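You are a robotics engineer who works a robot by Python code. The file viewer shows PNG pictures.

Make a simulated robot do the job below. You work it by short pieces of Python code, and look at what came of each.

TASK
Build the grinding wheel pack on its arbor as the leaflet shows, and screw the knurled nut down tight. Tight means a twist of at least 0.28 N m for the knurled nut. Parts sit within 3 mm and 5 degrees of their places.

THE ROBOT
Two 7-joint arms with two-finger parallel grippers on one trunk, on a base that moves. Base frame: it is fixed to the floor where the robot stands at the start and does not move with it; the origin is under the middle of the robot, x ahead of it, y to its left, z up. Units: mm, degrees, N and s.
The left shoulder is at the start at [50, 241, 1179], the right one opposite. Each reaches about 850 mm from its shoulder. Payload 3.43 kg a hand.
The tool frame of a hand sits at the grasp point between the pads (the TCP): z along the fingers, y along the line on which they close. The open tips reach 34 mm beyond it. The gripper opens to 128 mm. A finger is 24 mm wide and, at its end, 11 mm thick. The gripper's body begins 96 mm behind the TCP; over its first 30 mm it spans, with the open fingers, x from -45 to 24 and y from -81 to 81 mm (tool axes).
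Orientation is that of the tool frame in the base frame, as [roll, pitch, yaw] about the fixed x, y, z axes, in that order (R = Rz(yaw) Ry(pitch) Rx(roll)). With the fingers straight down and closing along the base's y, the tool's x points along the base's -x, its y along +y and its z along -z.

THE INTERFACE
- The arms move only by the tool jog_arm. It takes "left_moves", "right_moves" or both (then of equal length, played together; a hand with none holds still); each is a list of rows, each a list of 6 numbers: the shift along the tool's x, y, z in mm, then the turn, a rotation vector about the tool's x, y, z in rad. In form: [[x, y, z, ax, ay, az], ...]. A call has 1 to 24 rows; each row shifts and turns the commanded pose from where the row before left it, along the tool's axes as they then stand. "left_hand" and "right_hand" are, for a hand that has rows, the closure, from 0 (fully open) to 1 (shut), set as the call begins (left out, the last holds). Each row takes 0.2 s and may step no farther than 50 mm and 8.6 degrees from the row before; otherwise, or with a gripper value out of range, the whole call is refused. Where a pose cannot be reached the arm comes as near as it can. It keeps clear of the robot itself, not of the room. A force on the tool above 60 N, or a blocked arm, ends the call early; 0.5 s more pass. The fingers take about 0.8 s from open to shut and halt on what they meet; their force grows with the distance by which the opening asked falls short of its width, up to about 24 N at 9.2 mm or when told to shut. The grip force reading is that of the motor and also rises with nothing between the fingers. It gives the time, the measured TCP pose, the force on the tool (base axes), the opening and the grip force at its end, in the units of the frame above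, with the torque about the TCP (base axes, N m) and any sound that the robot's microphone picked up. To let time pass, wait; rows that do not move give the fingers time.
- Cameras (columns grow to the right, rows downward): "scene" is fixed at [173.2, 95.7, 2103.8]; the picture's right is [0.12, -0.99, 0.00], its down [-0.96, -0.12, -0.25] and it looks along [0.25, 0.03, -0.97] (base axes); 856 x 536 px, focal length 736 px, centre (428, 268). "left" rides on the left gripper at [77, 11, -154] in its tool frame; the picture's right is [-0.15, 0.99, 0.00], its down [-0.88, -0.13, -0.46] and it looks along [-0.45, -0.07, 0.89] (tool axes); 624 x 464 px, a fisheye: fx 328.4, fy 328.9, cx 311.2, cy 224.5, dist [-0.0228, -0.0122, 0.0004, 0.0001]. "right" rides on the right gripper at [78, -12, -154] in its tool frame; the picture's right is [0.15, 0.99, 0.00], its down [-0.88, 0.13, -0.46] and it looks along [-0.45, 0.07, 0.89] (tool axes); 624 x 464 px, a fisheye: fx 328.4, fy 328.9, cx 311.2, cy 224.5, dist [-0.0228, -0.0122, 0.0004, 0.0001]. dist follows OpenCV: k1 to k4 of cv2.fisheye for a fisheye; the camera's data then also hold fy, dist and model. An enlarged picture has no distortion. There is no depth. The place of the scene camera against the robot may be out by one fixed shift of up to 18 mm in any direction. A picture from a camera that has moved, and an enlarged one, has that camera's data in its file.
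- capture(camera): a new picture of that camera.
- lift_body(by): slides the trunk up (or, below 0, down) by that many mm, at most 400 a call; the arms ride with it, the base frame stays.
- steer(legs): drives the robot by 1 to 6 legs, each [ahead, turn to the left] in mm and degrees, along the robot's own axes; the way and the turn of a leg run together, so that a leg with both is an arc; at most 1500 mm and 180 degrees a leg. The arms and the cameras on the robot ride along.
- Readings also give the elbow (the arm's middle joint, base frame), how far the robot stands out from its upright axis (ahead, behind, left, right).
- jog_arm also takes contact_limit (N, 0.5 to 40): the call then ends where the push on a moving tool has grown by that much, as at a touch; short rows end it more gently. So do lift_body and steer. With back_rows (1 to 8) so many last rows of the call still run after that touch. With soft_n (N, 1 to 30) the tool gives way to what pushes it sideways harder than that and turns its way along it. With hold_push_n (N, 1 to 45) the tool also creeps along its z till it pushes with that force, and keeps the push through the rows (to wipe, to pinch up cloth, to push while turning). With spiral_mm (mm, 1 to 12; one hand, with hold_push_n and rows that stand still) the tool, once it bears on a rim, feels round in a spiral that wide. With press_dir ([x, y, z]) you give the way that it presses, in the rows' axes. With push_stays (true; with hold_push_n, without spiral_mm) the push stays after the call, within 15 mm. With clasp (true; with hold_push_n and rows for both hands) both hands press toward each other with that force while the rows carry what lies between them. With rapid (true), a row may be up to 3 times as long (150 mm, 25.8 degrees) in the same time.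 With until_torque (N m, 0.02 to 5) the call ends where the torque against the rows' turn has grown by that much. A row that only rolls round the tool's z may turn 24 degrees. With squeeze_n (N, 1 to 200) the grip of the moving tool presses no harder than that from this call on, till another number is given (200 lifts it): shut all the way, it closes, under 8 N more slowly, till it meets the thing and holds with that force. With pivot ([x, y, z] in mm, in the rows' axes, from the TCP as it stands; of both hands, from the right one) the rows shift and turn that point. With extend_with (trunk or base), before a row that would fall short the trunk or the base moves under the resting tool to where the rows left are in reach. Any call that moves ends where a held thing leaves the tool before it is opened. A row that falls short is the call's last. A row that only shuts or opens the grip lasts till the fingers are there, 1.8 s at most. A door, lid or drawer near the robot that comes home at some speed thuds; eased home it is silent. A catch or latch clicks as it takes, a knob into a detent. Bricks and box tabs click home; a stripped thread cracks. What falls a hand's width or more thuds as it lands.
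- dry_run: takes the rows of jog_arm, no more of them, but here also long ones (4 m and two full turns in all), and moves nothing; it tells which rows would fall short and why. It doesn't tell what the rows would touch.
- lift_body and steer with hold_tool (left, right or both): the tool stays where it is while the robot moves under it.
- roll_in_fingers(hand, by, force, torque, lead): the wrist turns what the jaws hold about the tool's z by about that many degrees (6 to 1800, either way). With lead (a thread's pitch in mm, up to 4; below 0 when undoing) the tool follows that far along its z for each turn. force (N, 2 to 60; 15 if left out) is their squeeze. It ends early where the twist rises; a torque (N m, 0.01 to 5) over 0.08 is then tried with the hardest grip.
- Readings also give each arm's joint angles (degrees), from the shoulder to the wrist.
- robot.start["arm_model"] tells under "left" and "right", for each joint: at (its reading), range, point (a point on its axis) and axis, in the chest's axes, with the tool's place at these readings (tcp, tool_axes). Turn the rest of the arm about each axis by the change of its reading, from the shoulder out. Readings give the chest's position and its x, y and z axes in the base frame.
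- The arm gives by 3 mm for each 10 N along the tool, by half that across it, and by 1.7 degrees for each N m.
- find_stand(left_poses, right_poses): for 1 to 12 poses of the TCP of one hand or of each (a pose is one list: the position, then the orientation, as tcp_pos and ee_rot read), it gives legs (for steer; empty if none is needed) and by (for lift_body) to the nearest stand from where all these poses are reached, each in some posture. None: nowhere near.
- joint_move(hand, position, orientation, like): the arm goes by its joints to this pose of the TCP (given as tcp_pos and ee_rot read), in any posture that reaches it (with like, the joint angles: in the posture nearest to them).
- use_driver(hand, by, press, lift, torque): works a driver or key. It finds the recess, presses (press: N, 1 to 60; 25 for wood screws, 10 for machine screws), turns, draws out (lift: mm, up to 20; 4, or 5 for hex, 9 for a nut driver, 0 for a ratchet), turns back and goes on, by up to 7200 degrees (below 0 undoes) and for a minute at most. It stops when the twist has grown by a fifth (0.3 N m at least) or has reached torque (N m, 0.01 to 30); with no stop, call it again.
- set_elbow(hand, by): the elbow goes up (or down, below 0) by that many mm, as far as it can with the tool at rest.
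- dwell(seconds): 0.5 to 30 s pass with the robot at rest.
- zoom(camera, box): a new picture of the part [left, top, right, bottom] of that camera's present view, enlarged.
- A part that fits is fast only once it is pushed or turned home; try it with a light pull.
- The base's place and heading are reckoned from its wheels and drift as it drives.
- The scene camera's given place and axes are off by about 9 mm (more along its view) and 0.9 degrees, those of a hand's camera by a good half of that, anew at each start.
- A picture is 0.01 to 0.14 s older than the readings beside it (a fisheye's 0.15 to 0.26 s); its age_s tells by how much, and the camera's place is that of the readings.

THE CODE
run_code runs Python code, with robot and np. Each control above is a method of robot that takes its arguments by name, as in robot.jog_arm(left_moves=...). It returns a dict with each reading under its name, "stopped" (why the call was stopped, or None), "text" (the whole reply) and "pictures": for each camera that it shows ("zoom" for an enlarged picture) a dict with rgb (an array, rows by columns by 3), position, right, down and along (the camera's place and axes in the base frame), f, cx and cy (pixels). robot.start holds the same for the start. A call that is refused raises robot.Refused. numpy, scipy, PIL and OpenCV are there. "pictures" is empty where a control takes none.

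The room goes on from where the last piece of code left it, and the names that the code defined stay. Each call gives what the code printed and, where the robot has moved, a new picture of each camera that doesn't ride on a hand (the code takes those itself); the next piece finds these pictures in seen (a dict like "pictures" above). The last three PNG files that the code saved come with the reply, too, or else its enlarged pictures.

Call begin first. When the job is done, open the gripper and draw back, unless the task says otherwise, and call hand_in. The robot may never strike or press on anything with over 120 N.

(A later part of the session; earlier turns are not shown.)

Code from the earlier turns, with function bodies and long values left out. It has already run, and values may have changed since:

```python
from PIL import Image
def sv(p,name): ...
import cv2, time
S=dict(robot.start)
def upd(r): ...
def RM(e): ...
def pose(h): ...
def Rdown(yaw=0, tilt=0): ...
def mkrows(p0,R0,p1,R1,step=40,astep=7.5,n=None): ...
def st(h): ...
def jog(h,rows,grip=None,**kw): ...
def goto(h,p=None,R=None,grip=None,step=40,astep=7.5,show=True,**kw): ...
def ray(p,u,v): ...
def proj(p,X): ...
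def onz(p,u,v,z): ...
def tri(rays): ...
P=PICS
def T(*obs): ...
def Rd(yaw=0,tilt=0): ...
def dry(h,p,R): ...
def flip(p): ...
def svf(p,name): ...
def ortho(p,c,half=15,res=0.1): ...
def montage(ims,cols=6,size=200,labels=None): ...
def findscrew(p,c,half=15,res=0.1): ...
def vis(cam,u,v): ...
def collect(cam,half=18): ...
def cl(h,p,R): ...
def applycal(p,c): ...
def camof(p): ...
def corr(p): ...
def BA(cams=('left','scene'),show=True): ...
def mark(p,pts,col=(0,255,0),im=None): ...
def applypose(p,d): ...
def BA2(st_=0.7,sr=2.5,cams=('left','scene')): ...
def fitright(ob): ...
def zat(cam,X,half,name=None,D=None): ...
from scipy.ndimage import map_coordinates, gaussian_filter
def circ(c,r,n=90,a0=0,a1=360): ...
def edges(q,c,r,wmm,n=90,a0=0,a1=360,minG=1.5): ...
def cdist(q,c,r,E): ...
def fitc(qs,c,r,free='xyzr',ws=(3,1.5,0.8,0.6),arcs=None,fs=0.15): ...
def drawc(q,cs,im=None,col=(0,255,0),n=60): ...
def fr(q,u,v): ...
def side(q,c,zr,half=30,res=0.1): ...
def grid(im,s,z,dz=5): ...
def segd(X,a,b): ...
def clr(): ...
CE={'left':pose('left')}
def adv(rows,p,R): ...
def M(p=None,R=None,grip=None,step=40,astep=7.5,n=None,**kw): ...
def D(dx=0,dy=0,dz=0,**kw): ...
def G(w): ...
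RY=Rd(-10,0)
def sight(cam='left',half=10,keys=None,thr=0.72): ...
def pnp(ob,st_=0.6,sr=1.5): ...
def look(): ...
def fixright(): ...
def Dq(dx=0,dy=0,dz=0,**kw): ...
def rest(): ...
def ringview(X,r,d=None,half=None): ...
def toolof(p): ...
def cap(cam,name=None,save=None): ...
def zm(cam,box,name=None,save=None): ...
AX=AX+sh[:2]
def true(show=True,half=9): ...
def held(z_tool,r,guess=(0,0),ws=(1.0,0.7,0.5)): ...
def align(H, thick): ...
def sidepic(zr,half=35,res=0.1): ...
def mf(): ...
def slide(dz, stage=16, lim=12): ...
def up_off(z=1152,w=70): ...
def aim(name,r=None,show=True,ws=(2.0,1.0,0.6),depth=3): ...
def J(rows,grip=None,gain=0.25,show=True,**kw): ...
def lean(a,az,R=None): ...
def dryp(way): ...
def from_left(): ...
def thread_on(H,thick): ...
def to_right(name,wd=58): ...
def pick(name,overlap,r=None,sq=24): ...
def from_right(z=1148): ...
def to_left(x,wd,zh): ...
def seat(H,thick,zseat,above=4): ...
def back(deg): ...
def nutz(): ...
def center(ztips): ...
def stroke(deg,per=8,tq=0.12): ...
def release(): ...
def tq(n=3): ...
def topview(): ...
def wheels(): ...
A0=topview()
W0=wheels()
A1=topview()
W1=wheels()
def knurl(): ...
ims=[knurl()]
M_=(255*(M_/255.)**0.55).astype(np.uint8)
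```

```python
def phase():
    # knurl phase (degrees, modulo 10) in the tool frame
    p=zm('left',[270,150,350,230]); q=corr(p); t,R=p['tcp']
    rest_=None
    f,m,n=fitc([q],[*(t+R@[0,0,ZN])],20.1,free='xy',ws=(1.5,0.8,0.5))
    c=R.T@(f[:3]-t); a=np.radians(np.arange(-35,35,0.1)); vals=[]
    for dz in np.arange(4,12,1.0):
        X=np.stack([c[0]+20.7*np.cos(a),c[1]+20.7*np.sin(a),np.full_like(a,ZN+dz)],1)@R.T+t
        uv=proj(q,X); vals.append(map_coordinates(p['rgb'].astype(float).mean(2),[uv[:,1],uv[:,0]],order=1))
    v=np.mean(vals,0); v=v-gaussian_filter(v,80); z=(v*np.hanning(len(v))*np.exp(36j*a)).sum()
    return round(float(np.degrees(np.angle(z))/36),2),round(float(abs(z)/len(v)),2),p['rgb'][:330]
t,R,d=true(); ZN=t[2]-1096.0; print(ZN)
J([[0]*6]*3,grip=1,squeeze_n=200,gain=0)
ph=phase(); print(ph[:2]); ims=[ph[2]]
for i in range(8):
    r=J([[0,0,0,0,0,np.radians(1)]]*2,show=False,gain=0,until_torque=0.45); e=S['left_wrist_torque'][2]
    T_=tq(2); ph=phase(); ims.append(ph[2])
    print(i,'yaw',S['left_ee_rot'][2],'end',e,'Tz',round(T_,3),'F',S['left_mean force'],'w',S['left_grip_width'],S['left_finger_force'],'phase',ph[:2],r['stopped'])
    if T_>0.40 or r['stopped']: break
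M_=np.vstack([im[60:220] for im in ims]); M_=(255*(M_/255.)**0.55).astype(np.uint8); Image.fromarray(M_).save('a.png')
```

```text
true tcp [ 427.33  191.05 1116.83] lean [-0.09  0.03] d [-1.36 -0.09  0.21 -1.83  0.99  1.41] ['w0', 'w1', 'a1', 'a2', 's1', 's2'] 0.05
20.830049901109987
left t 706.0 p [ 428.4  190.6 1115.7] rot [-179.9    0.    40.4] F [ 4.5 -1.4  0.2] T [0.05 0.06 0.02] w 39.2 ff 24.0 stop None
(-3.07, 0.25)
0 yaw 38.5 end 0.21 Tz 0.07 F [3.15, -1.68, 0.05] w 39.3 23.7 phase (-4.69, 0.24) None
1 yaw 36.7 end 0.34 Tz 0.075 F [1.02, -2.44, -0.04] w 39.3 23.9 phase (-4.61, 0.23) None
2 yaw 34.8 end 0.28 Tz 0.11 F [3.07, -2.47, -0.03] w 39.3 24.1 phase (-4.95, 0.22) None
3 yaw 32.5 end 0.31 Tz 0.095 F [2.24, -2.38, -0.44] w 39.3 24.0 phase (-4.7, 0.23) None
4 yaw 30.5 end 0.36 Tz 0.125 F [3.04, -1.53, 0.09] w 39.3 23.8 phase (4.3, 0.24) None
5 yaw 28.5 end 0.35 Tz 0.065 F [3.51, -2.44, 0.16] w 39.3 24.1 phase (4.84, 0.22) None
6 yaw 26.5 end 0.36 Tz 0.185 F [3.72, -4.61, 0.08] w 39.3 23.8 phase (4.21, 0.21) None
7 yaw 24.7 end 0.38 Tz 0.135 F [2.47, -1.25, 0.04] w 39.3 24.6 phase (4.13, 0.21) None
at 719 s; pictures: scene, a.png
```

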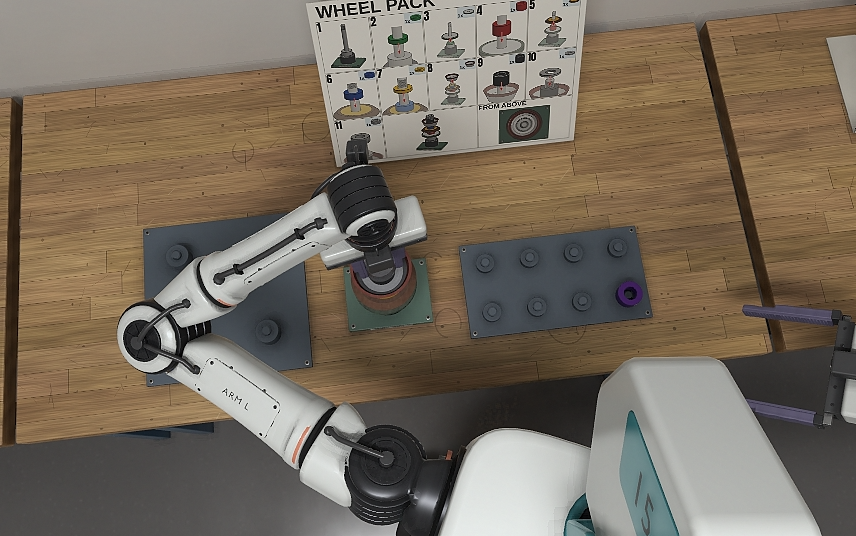

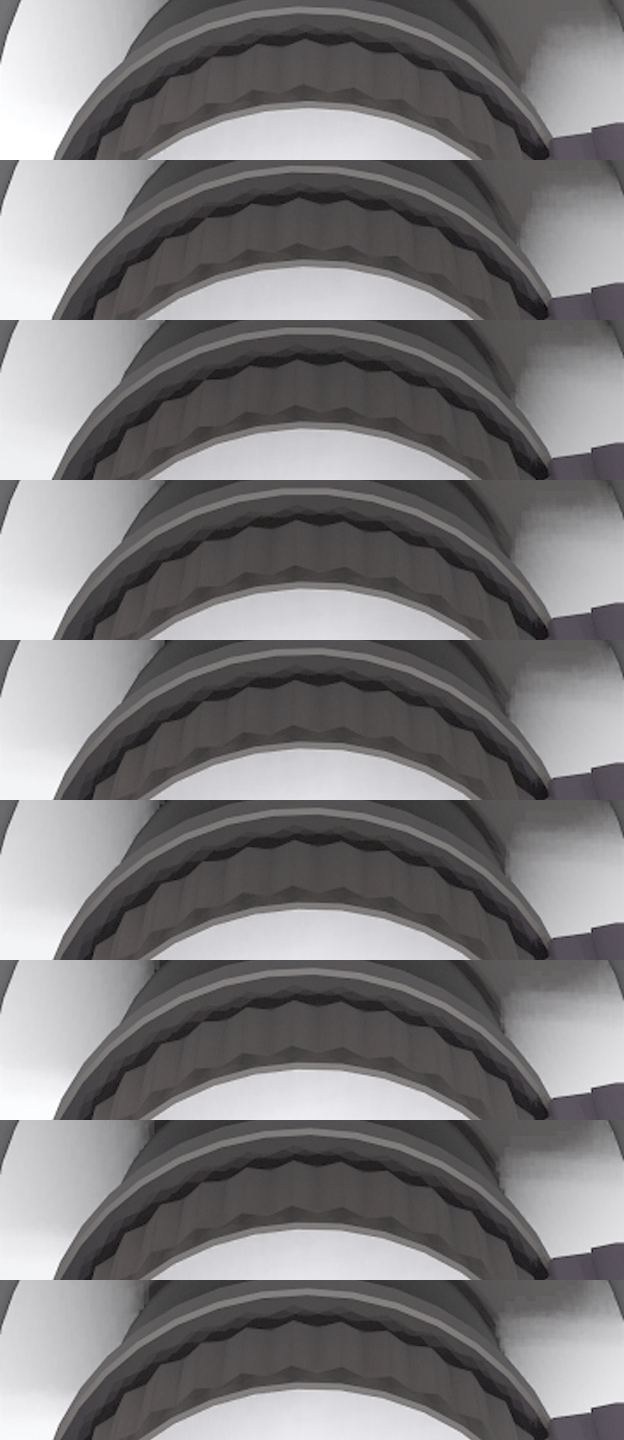

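```python
E=[]
for i in range(10):
    r=J([[0,0,0,0,0,np.radians(1)]]*2,show=False,gain=0,until_torque=0.5); e=S['left_wrist_torque'][2]; E.append(e)
    T_=tq(1); ph=phase()
    print(i,'yaw',S['left_ee_rot'][2],'end',e,'Tz',round(T_,3),'F',S['left_mean force'],'w',S['left_grip_width'],'phase',ph[:2],r['stopped'],S['left_joint angles'][6])
    if (len(E)>1 and np.mean(E[-2:])>=0.45) or r['stopped'] or S['left_grip_width']>39.7: break
Image.fromarray(nutz()).save('a.png')
```

```text
0 yaw 22.9 end 0.36 Tz 0.2 F [0.23, -2.4, 0.19] w 39.3 phase (3.82, 0.25) None -96.2
1 yaw 21.0 end 0.37 Tz 0.21 F [2.71, -2.16, -0.23] w 39.3 phase (3.87, 0.25) None -97.9
2 yaw 18.9 end 0.33 Tz 0.08 F [3.44, -3.33, 0.0] w 39.3 phase (4.87, 0.26) None -100.1
3 yaw 17.1 end 0.36 Tz 0.05 F [2.96, -3.45, -0.12] w 39.3 phase (4.91, 0.22) None -102.0
4 yaw 14.7 end 0.3 Tz 0.17 F [0.24, -3.33, -0.32] w 39.3 phase (4.26, 0.21) None -104.3
5 yaw 12.5 end 0.41 Tz 0.2 F [0.27, -3.61, 0.1] w 39.3 phase (4.94, 0.25) None -106.5
6 yaw 10.8 end 0.33 Tz 0.12 F [0.66, -3.84, -0.03] w 39.3 phase (-4.92, 0.31) None -108.2
7 yaw 8.6 end 0.33 Tz 0.16 F [0.1, -1.11, 0.16] w 39.3 phase (4.06, 0.22) None -110.4
8 yaw 6.7 end 0.14 Tz 0.03 F [-0.53, -0.15, 0.21] w 39.3 phase (4.12, 0.22) None -112.2
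9 yaw 4.7 end 0.35 Tz 0.13 F [-3.02, -0.74, 0.12] w 39.3 phase (4.3, 0.27) None -114.2
at 731 s; pictures: scene, a.png
```

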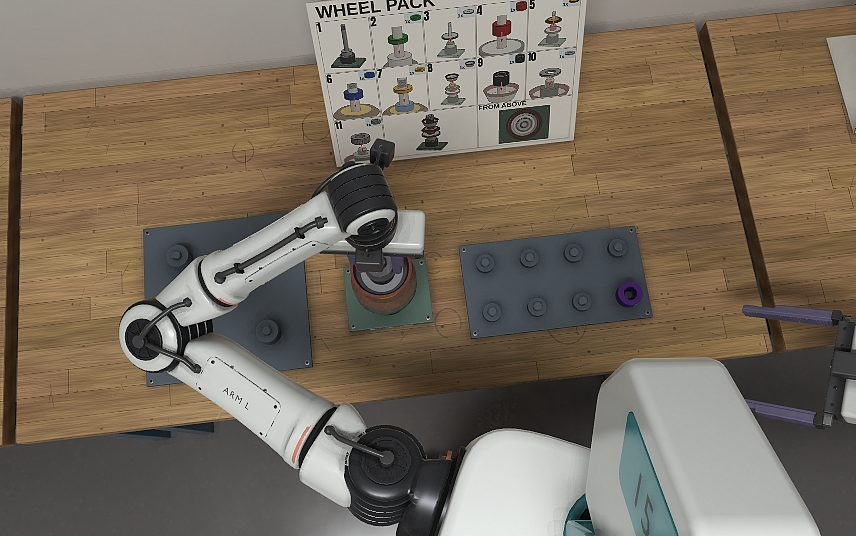

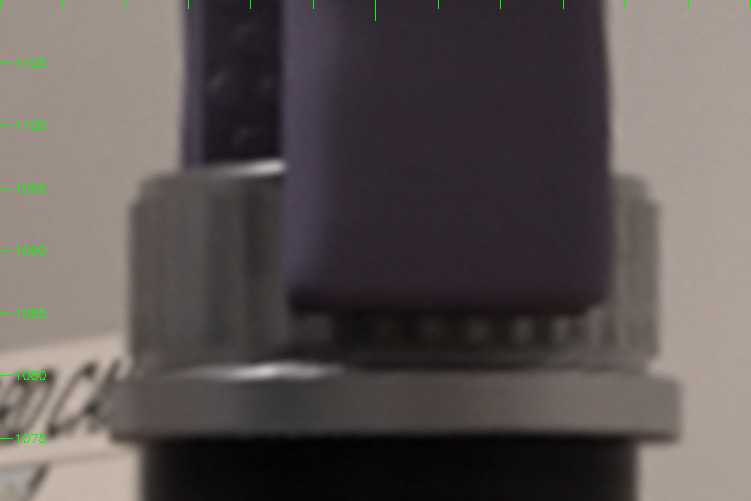

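```python
fixright()
def wheels2():
    q=corr(zat('right',[AX[0],AX[1],990],56)); return side(q,AX,(935,1020),55,0.1)[0]
W2=wheels()
Image.fromarray(np.clip(np.hstack([W1,W2])*1.6,0,255).astype(np.uint8)).save('a.png')
def strip(W,z0,z1):
    i0=int((1075-z1)/0.2); i1=int((1075-z0)/0.2); v=W[i0:i1].astype(float).mean(2); v=v-gaussian_filter(v,(3,20)); 
    return cv2.resize(np.clip(128+v*22,0,255).astype(np.uint8),None,fx=2,fy=2)
Image.fromarray(np.vstack([strip(W,*zz) for zz in((960,978),(998,1014)) for W in(W0,W1,W2)])).save('b.png')
```

```text
['w0', 'a0', 'a2', 'a3', 's0', 's2', 's3']
[-0.07  1.31  7.64  5.97  3.57  0.94] [-0.02  0.03 -0.08 -0.08  0.04  0.01  0.05  0.04  0.06 -0.01  0.   -0.02 -0.06  0.03]
at 731 s; pictures: a.png, b.png
```

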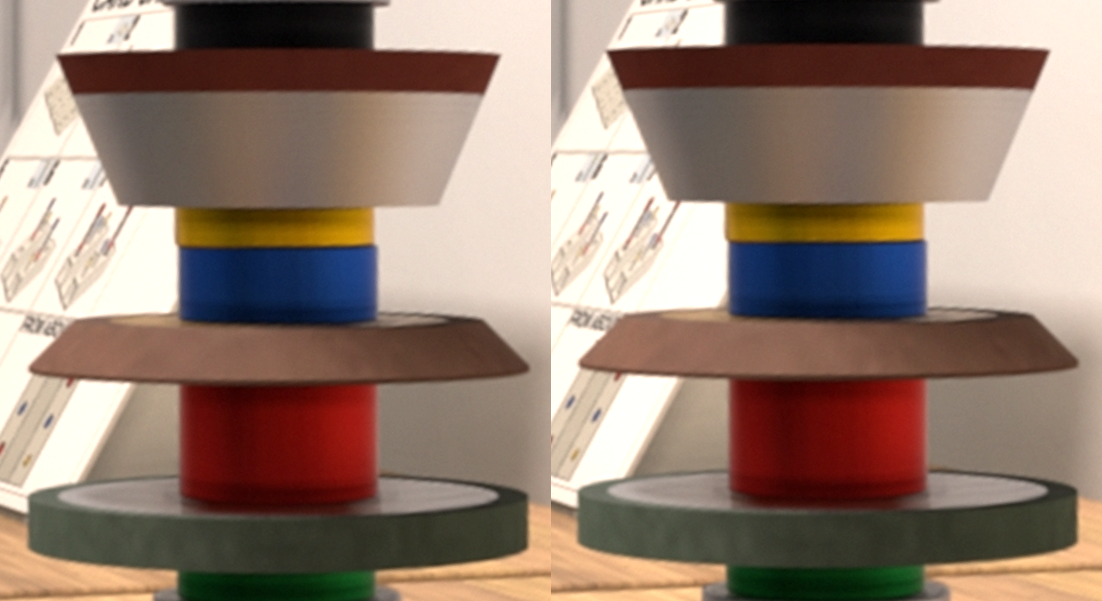

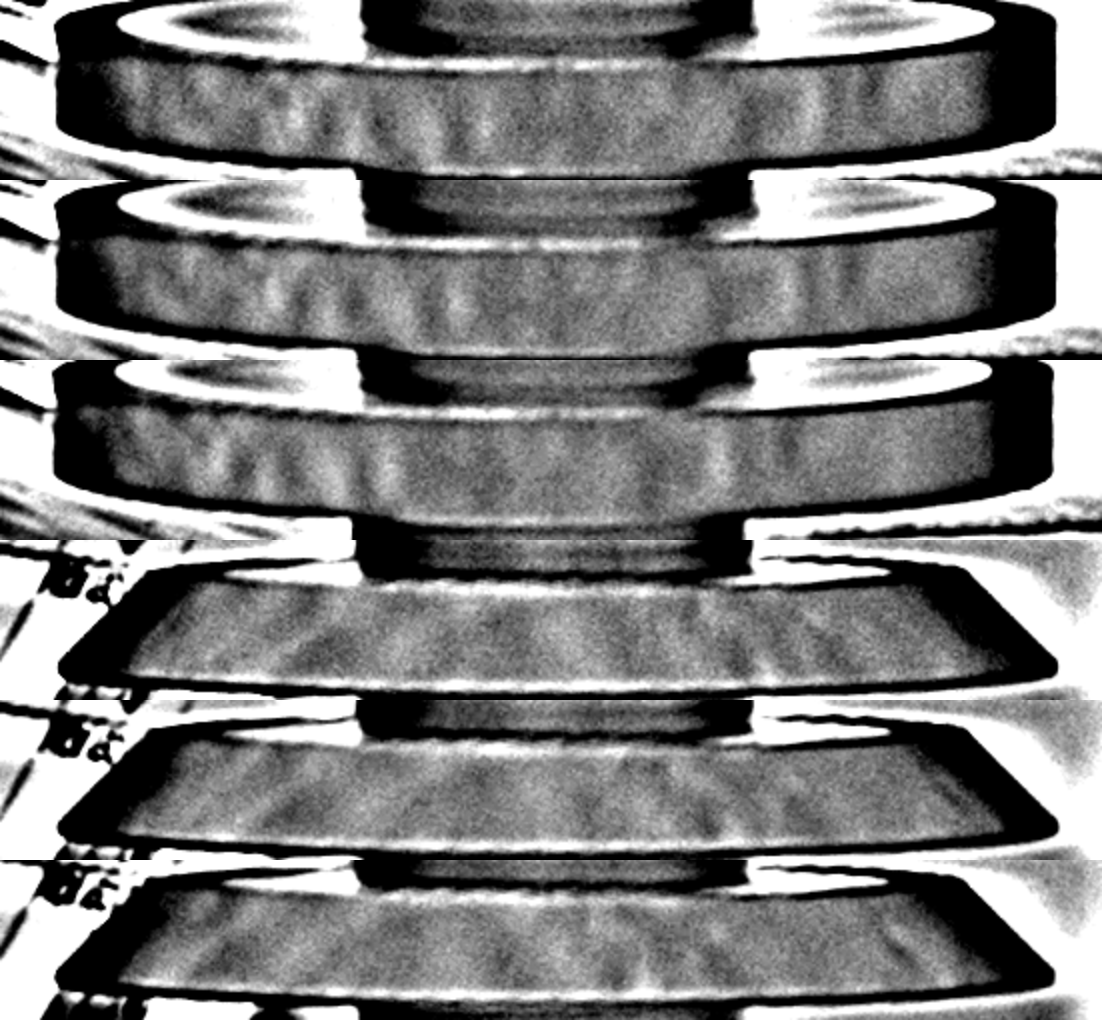

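```python
for i in range(4):
    r=J([[0,0,0,0,0,np.radians(1.25)]]*8,show=False,gain=0,until_torque=0.45); e=S['left_wrist_torque'][2]
    T_=tq(1); ph=phase()
    print(i,'yaw',S['left_ee_rot'][2],'end',e,'Tz',round(T_,3),'F',S['left_mean force'],'w',S['left_grip_width'],'phase',ph[:2],r['stopped'],S['left_joint angles'][6])
    if e>=0.48 or r['stopped'] or S['left_grip_width']>39.7: break
Image.fromarray(nutz()).save('a.png')
```

```text
0 yaw -5.1 end 0.35 Tz 0.15 F [-0.8, -0.65, 0.19] w 39.3 phase (4.73, 0.28) None -123.7
1 yaw -15.4 end 0.34 Tz 0.19 F [-0.7, -3.19, -0.03] w 39.3 phase (4.6, 0.27) None -134.2
2 yaw -25.4 end 0.5 Tz 0.21 F [-0.29, -0.15, -0.26] w 39.3 phase (4.64, 0.31) None -144.1
at 742 s; pictures: scene, a.png
```

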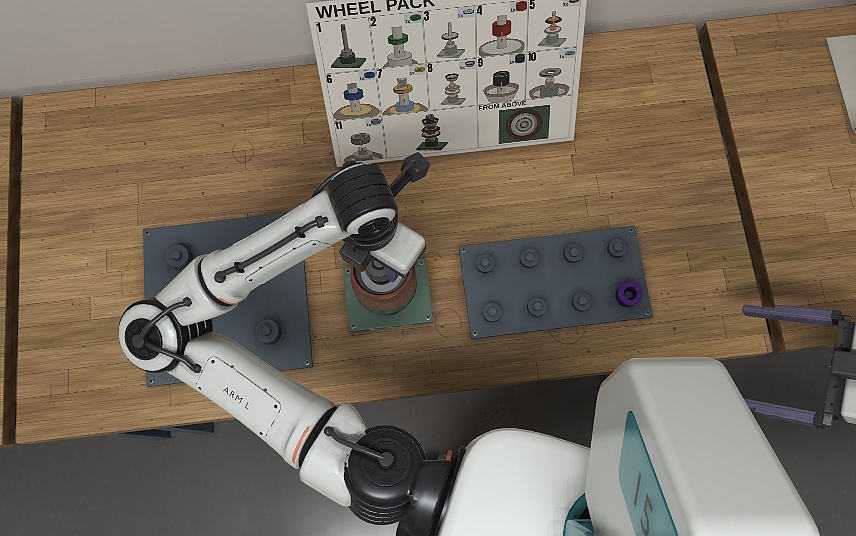

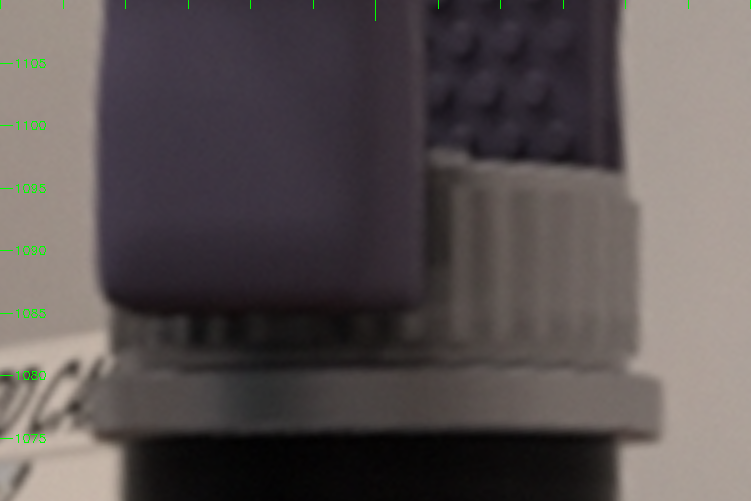

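```python
upd(robot.dwell(seconds=3)); print('start',tq(2),phase()[:2])
y0=S['left_ee_rot'][2]
r=J([[0,0,0,0,0,np.radians(1.25)]]*16,gain=0,until_torque=0.5)
print('turned',y0-S['left_ee_rot'][2],tq(1),phase()[:2],S['left_joint angles'][6])
Image.fromarray(nutz()).save('a.png')
```

```text
start 0.04 (4.97, 0.37)
left t 751.0 p [ 429.2  192.1 1116.8] rot [179.9   0.1 -40.2] F [ 0.4 -0.1  0.6] T [ 0.07 -0.12 -0.19] w 39.3 ff 24.3 stop stopped in row 14 (left hand): the torque grew by the amount asked; the commanded pose is now the measured one
  >> ['stopped in row 14 (left hand): the torque grew by the amount asked; the commanded pose is now the measured one']
turned 14.700000000000003 -0.12 (-4.83, 0.64) -158.7
at 752 s; pictures: scene, a.png
```

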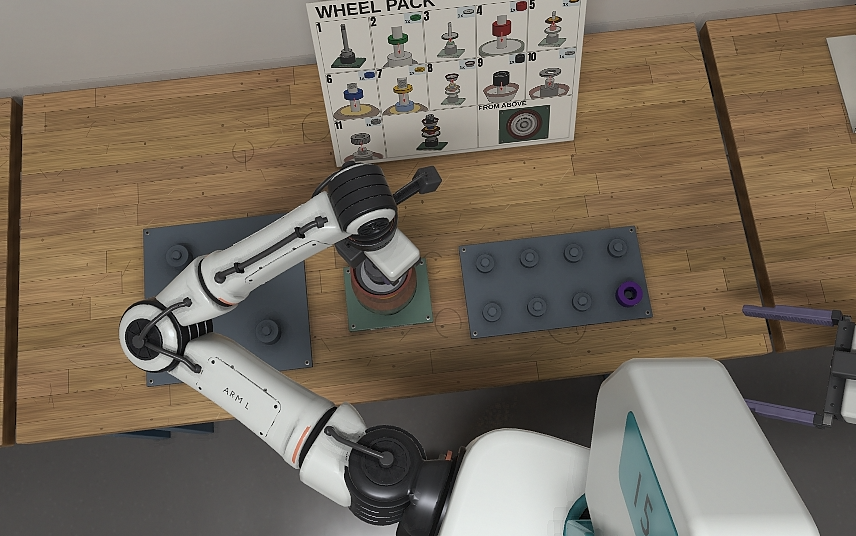

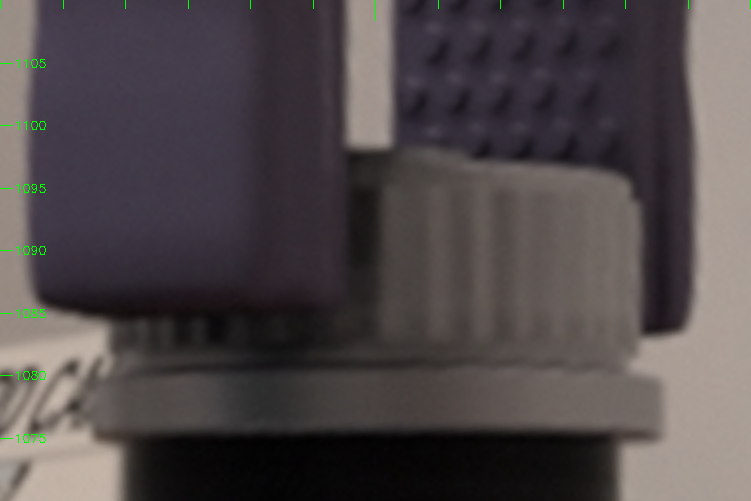

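```python
r=J([[0,0,0,0,0,np.radians(1.0)]]*2,gain=0); print(tq(1),phase()[:2])
J([[0]*6]*5,grip=G(64),gain=0)
CE['left']=pose('left')
D(dz=30,step=6,contact_limit=6)
back(200); clr()
M([480,70,1146],RY,grip=0,step=20); clr(); rest()
fixright()
Image.fromarray(sidepic((940,1105),half=62,res=0.17)).save('a.png')
sv(cap('left'),'b.png')
```

```text
left t 752.2 p [ 429.2  192.1 1116.8] rot [-179.9    0.2  -40.5] F [-1.2  1.6 -6. ] T [ 0.02 -0.07  0.41] w 39.3 ff 24.4 stop None
0.22 (4.98, 0.58)
left t 755.3 p [ 428.2  190.1 1120. ] rot [180.    0.1 -41.7] F [0.8 0.1 0.1] T [0.03 0.   0.01] w 64.2 ff 0.1 stop None
left t 757.5 p [ 428.7  191.6 1146.6] rot [180.    0.2 -41.7] F [-0.3  0.  -0.6] T [-0.03 -0.01  0.  ] w 64.2 ff 0.1 stop None
 elbow [ 281.   419.6 1254.9] forearm-arbor 258 joints [104.9, 79.5, -72.9, 123.6, 111.0, -114.3, 39.2] trunk [-402.0, -1.0]
left t 761.8 p [ 480.2   71.2 1142.4] rot [-179.9    0.   169.9] F [ 0.6 -0.2 -0.5] T [ 0.02 -0.03  0.01] w 128.1 ff 0.0 stop None
 elbow [ 378.5  337.4 1284.2] forearm-arbor 225 joints [108.5, 54.8, -82.2, 112.4, 109.4, -106.8, 62.9] trunk [-393.0, 9.0]
['a0', 'a2', 'a3', 's0', 's2', 's3']
[-1.17  2.02  7.3   5.14  1.74  1.16] [-0.15 -0.02  0.05  0.01  0.14  0.03  0.02 -0.02 -0.   -0.03 -0.06  0.04]
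at 762 s; pictures: scene, a.png, b.png
```

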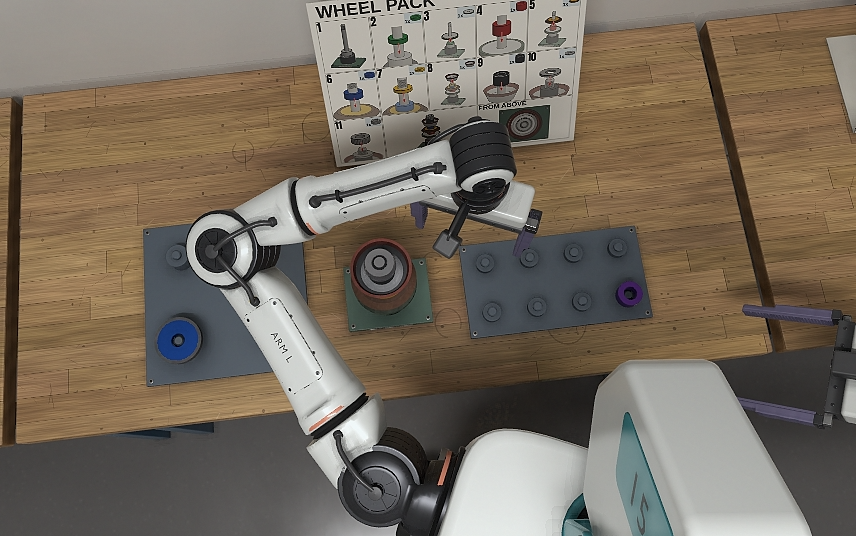

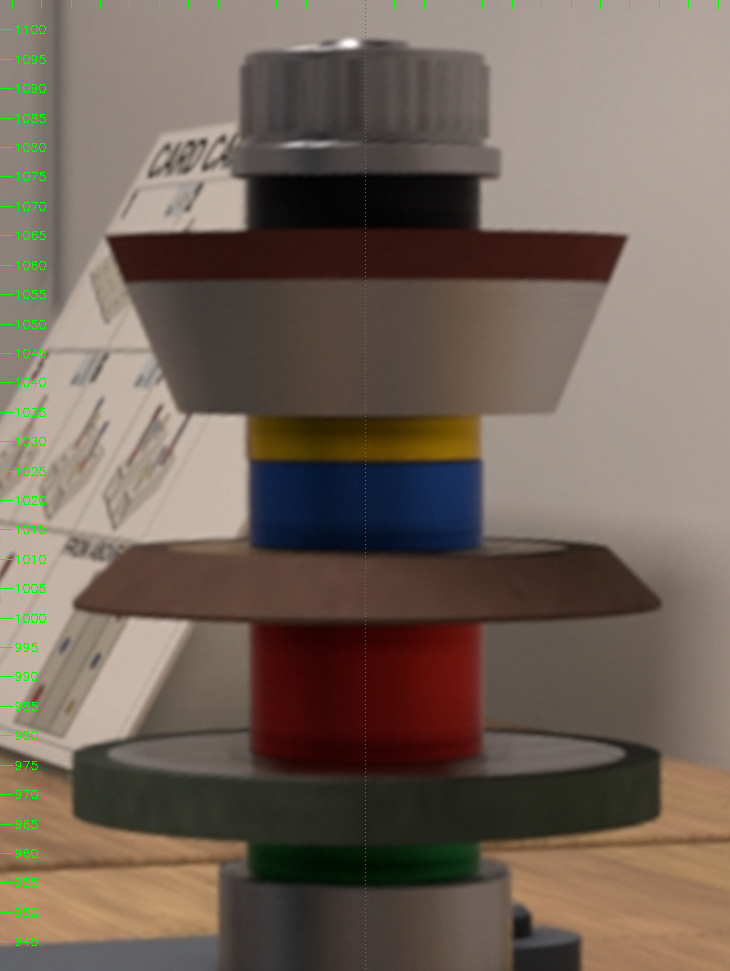

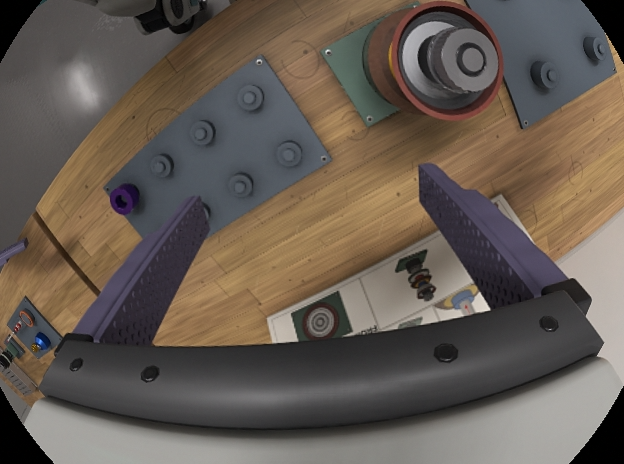

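```python
M([460,-70,1150],RY,step=25); clr(); upd(robot.dwell(seconds=2))
fixright()
Image.fromarray(sidepic((940,1105),half=62,res=0.22)).save('a.png')
sv(zat('left',[683,130,935],70),'tmp.png')
t=cap('left'); u,v=proj(corr(t),onz(corr(P['S0']),431,132,925))[0]; print(u,v)
svf(zm('left',[u-45,v-45,u+45,v+45]),'b.png')
```

```text
left t 764.6 p [ 460.9  -72.2 1147.3] rot [-179.9    0.   169.8] F [-0.3  0.4 -0.5] T [ 0.02 -0.02 -0.01] w 128.1 ff 0.0 stop None
 elbow [ 433.2  220.5 1314.7] forearm-arbor 219 joints [109.6, 30.2, -83.1, 103.4, 110.8, -101.9, 78.0] trunk [-393.0, 9.0]
['a0', 'a2', 'a3', 's0', 's2', 's3']
[-0.98  1.89  7.16  5.05  1.57  0.99] [-0.16 -0.04  0.1   0.01  0.12  0.05  0.01 -0.03 -0.01 -0.03 -0.05  0.04]
504.35879862115803 256.14069373276516
at 767 s; pictures: scene, a.png, tmp.png, b.png
```

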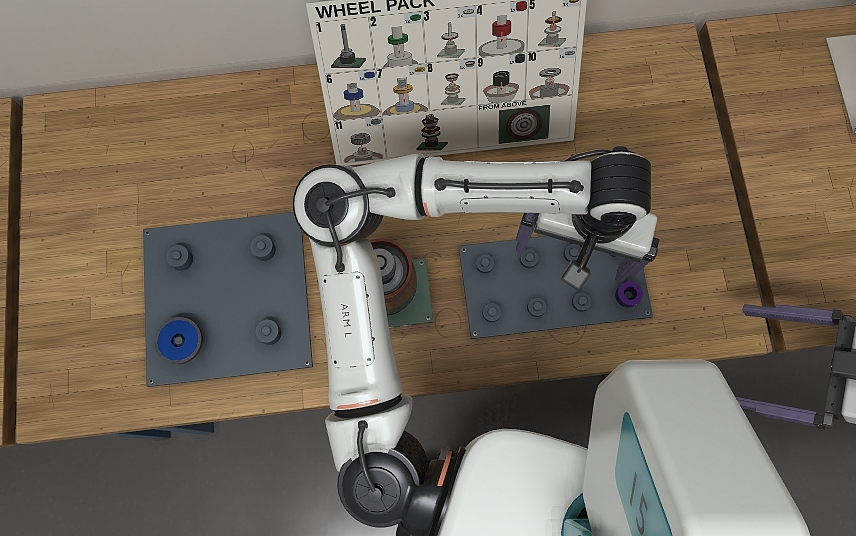

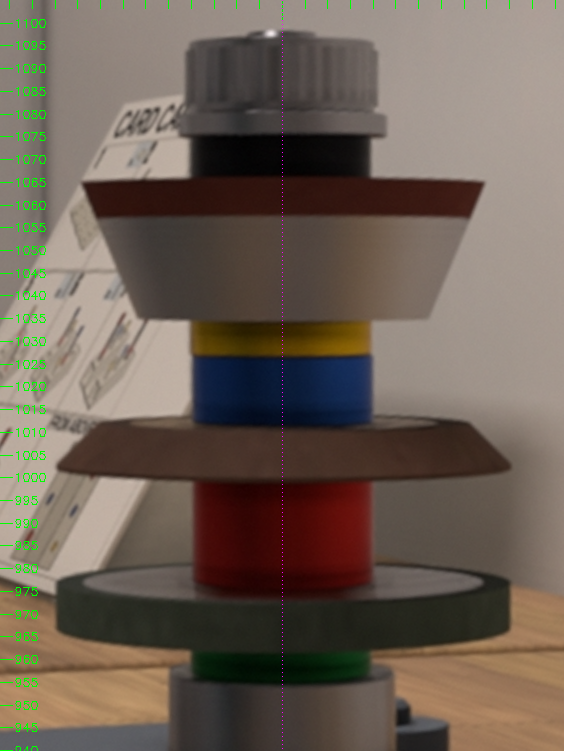

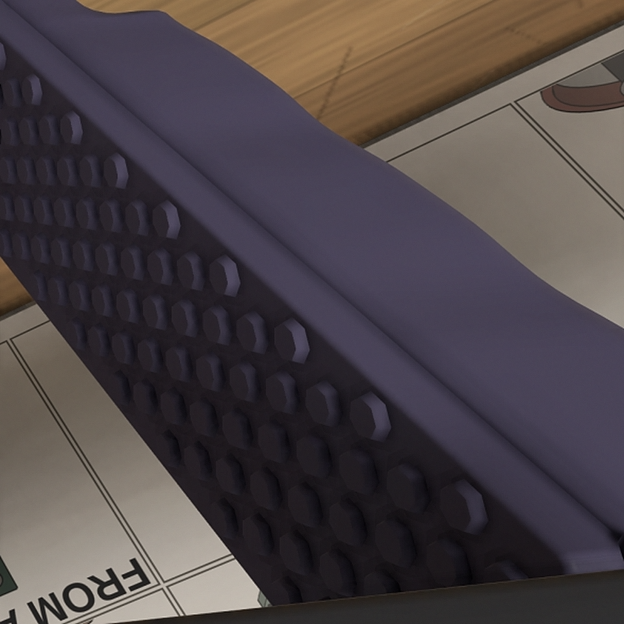

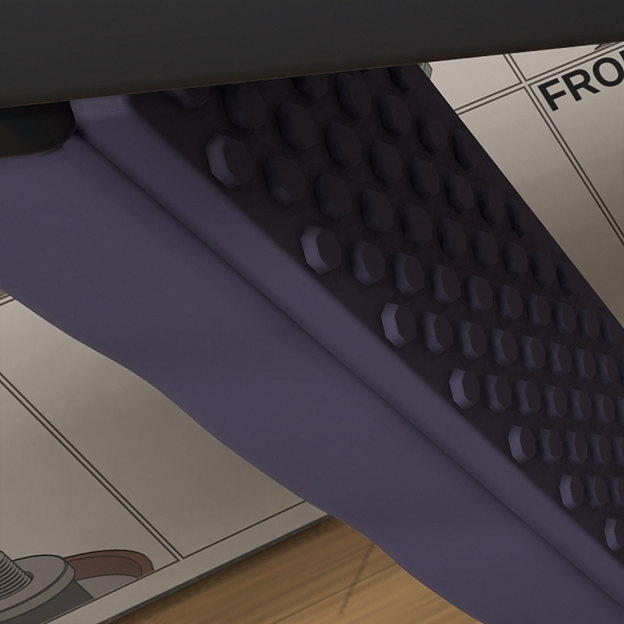

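Request:
hand_in()

```text
Handed in.
```

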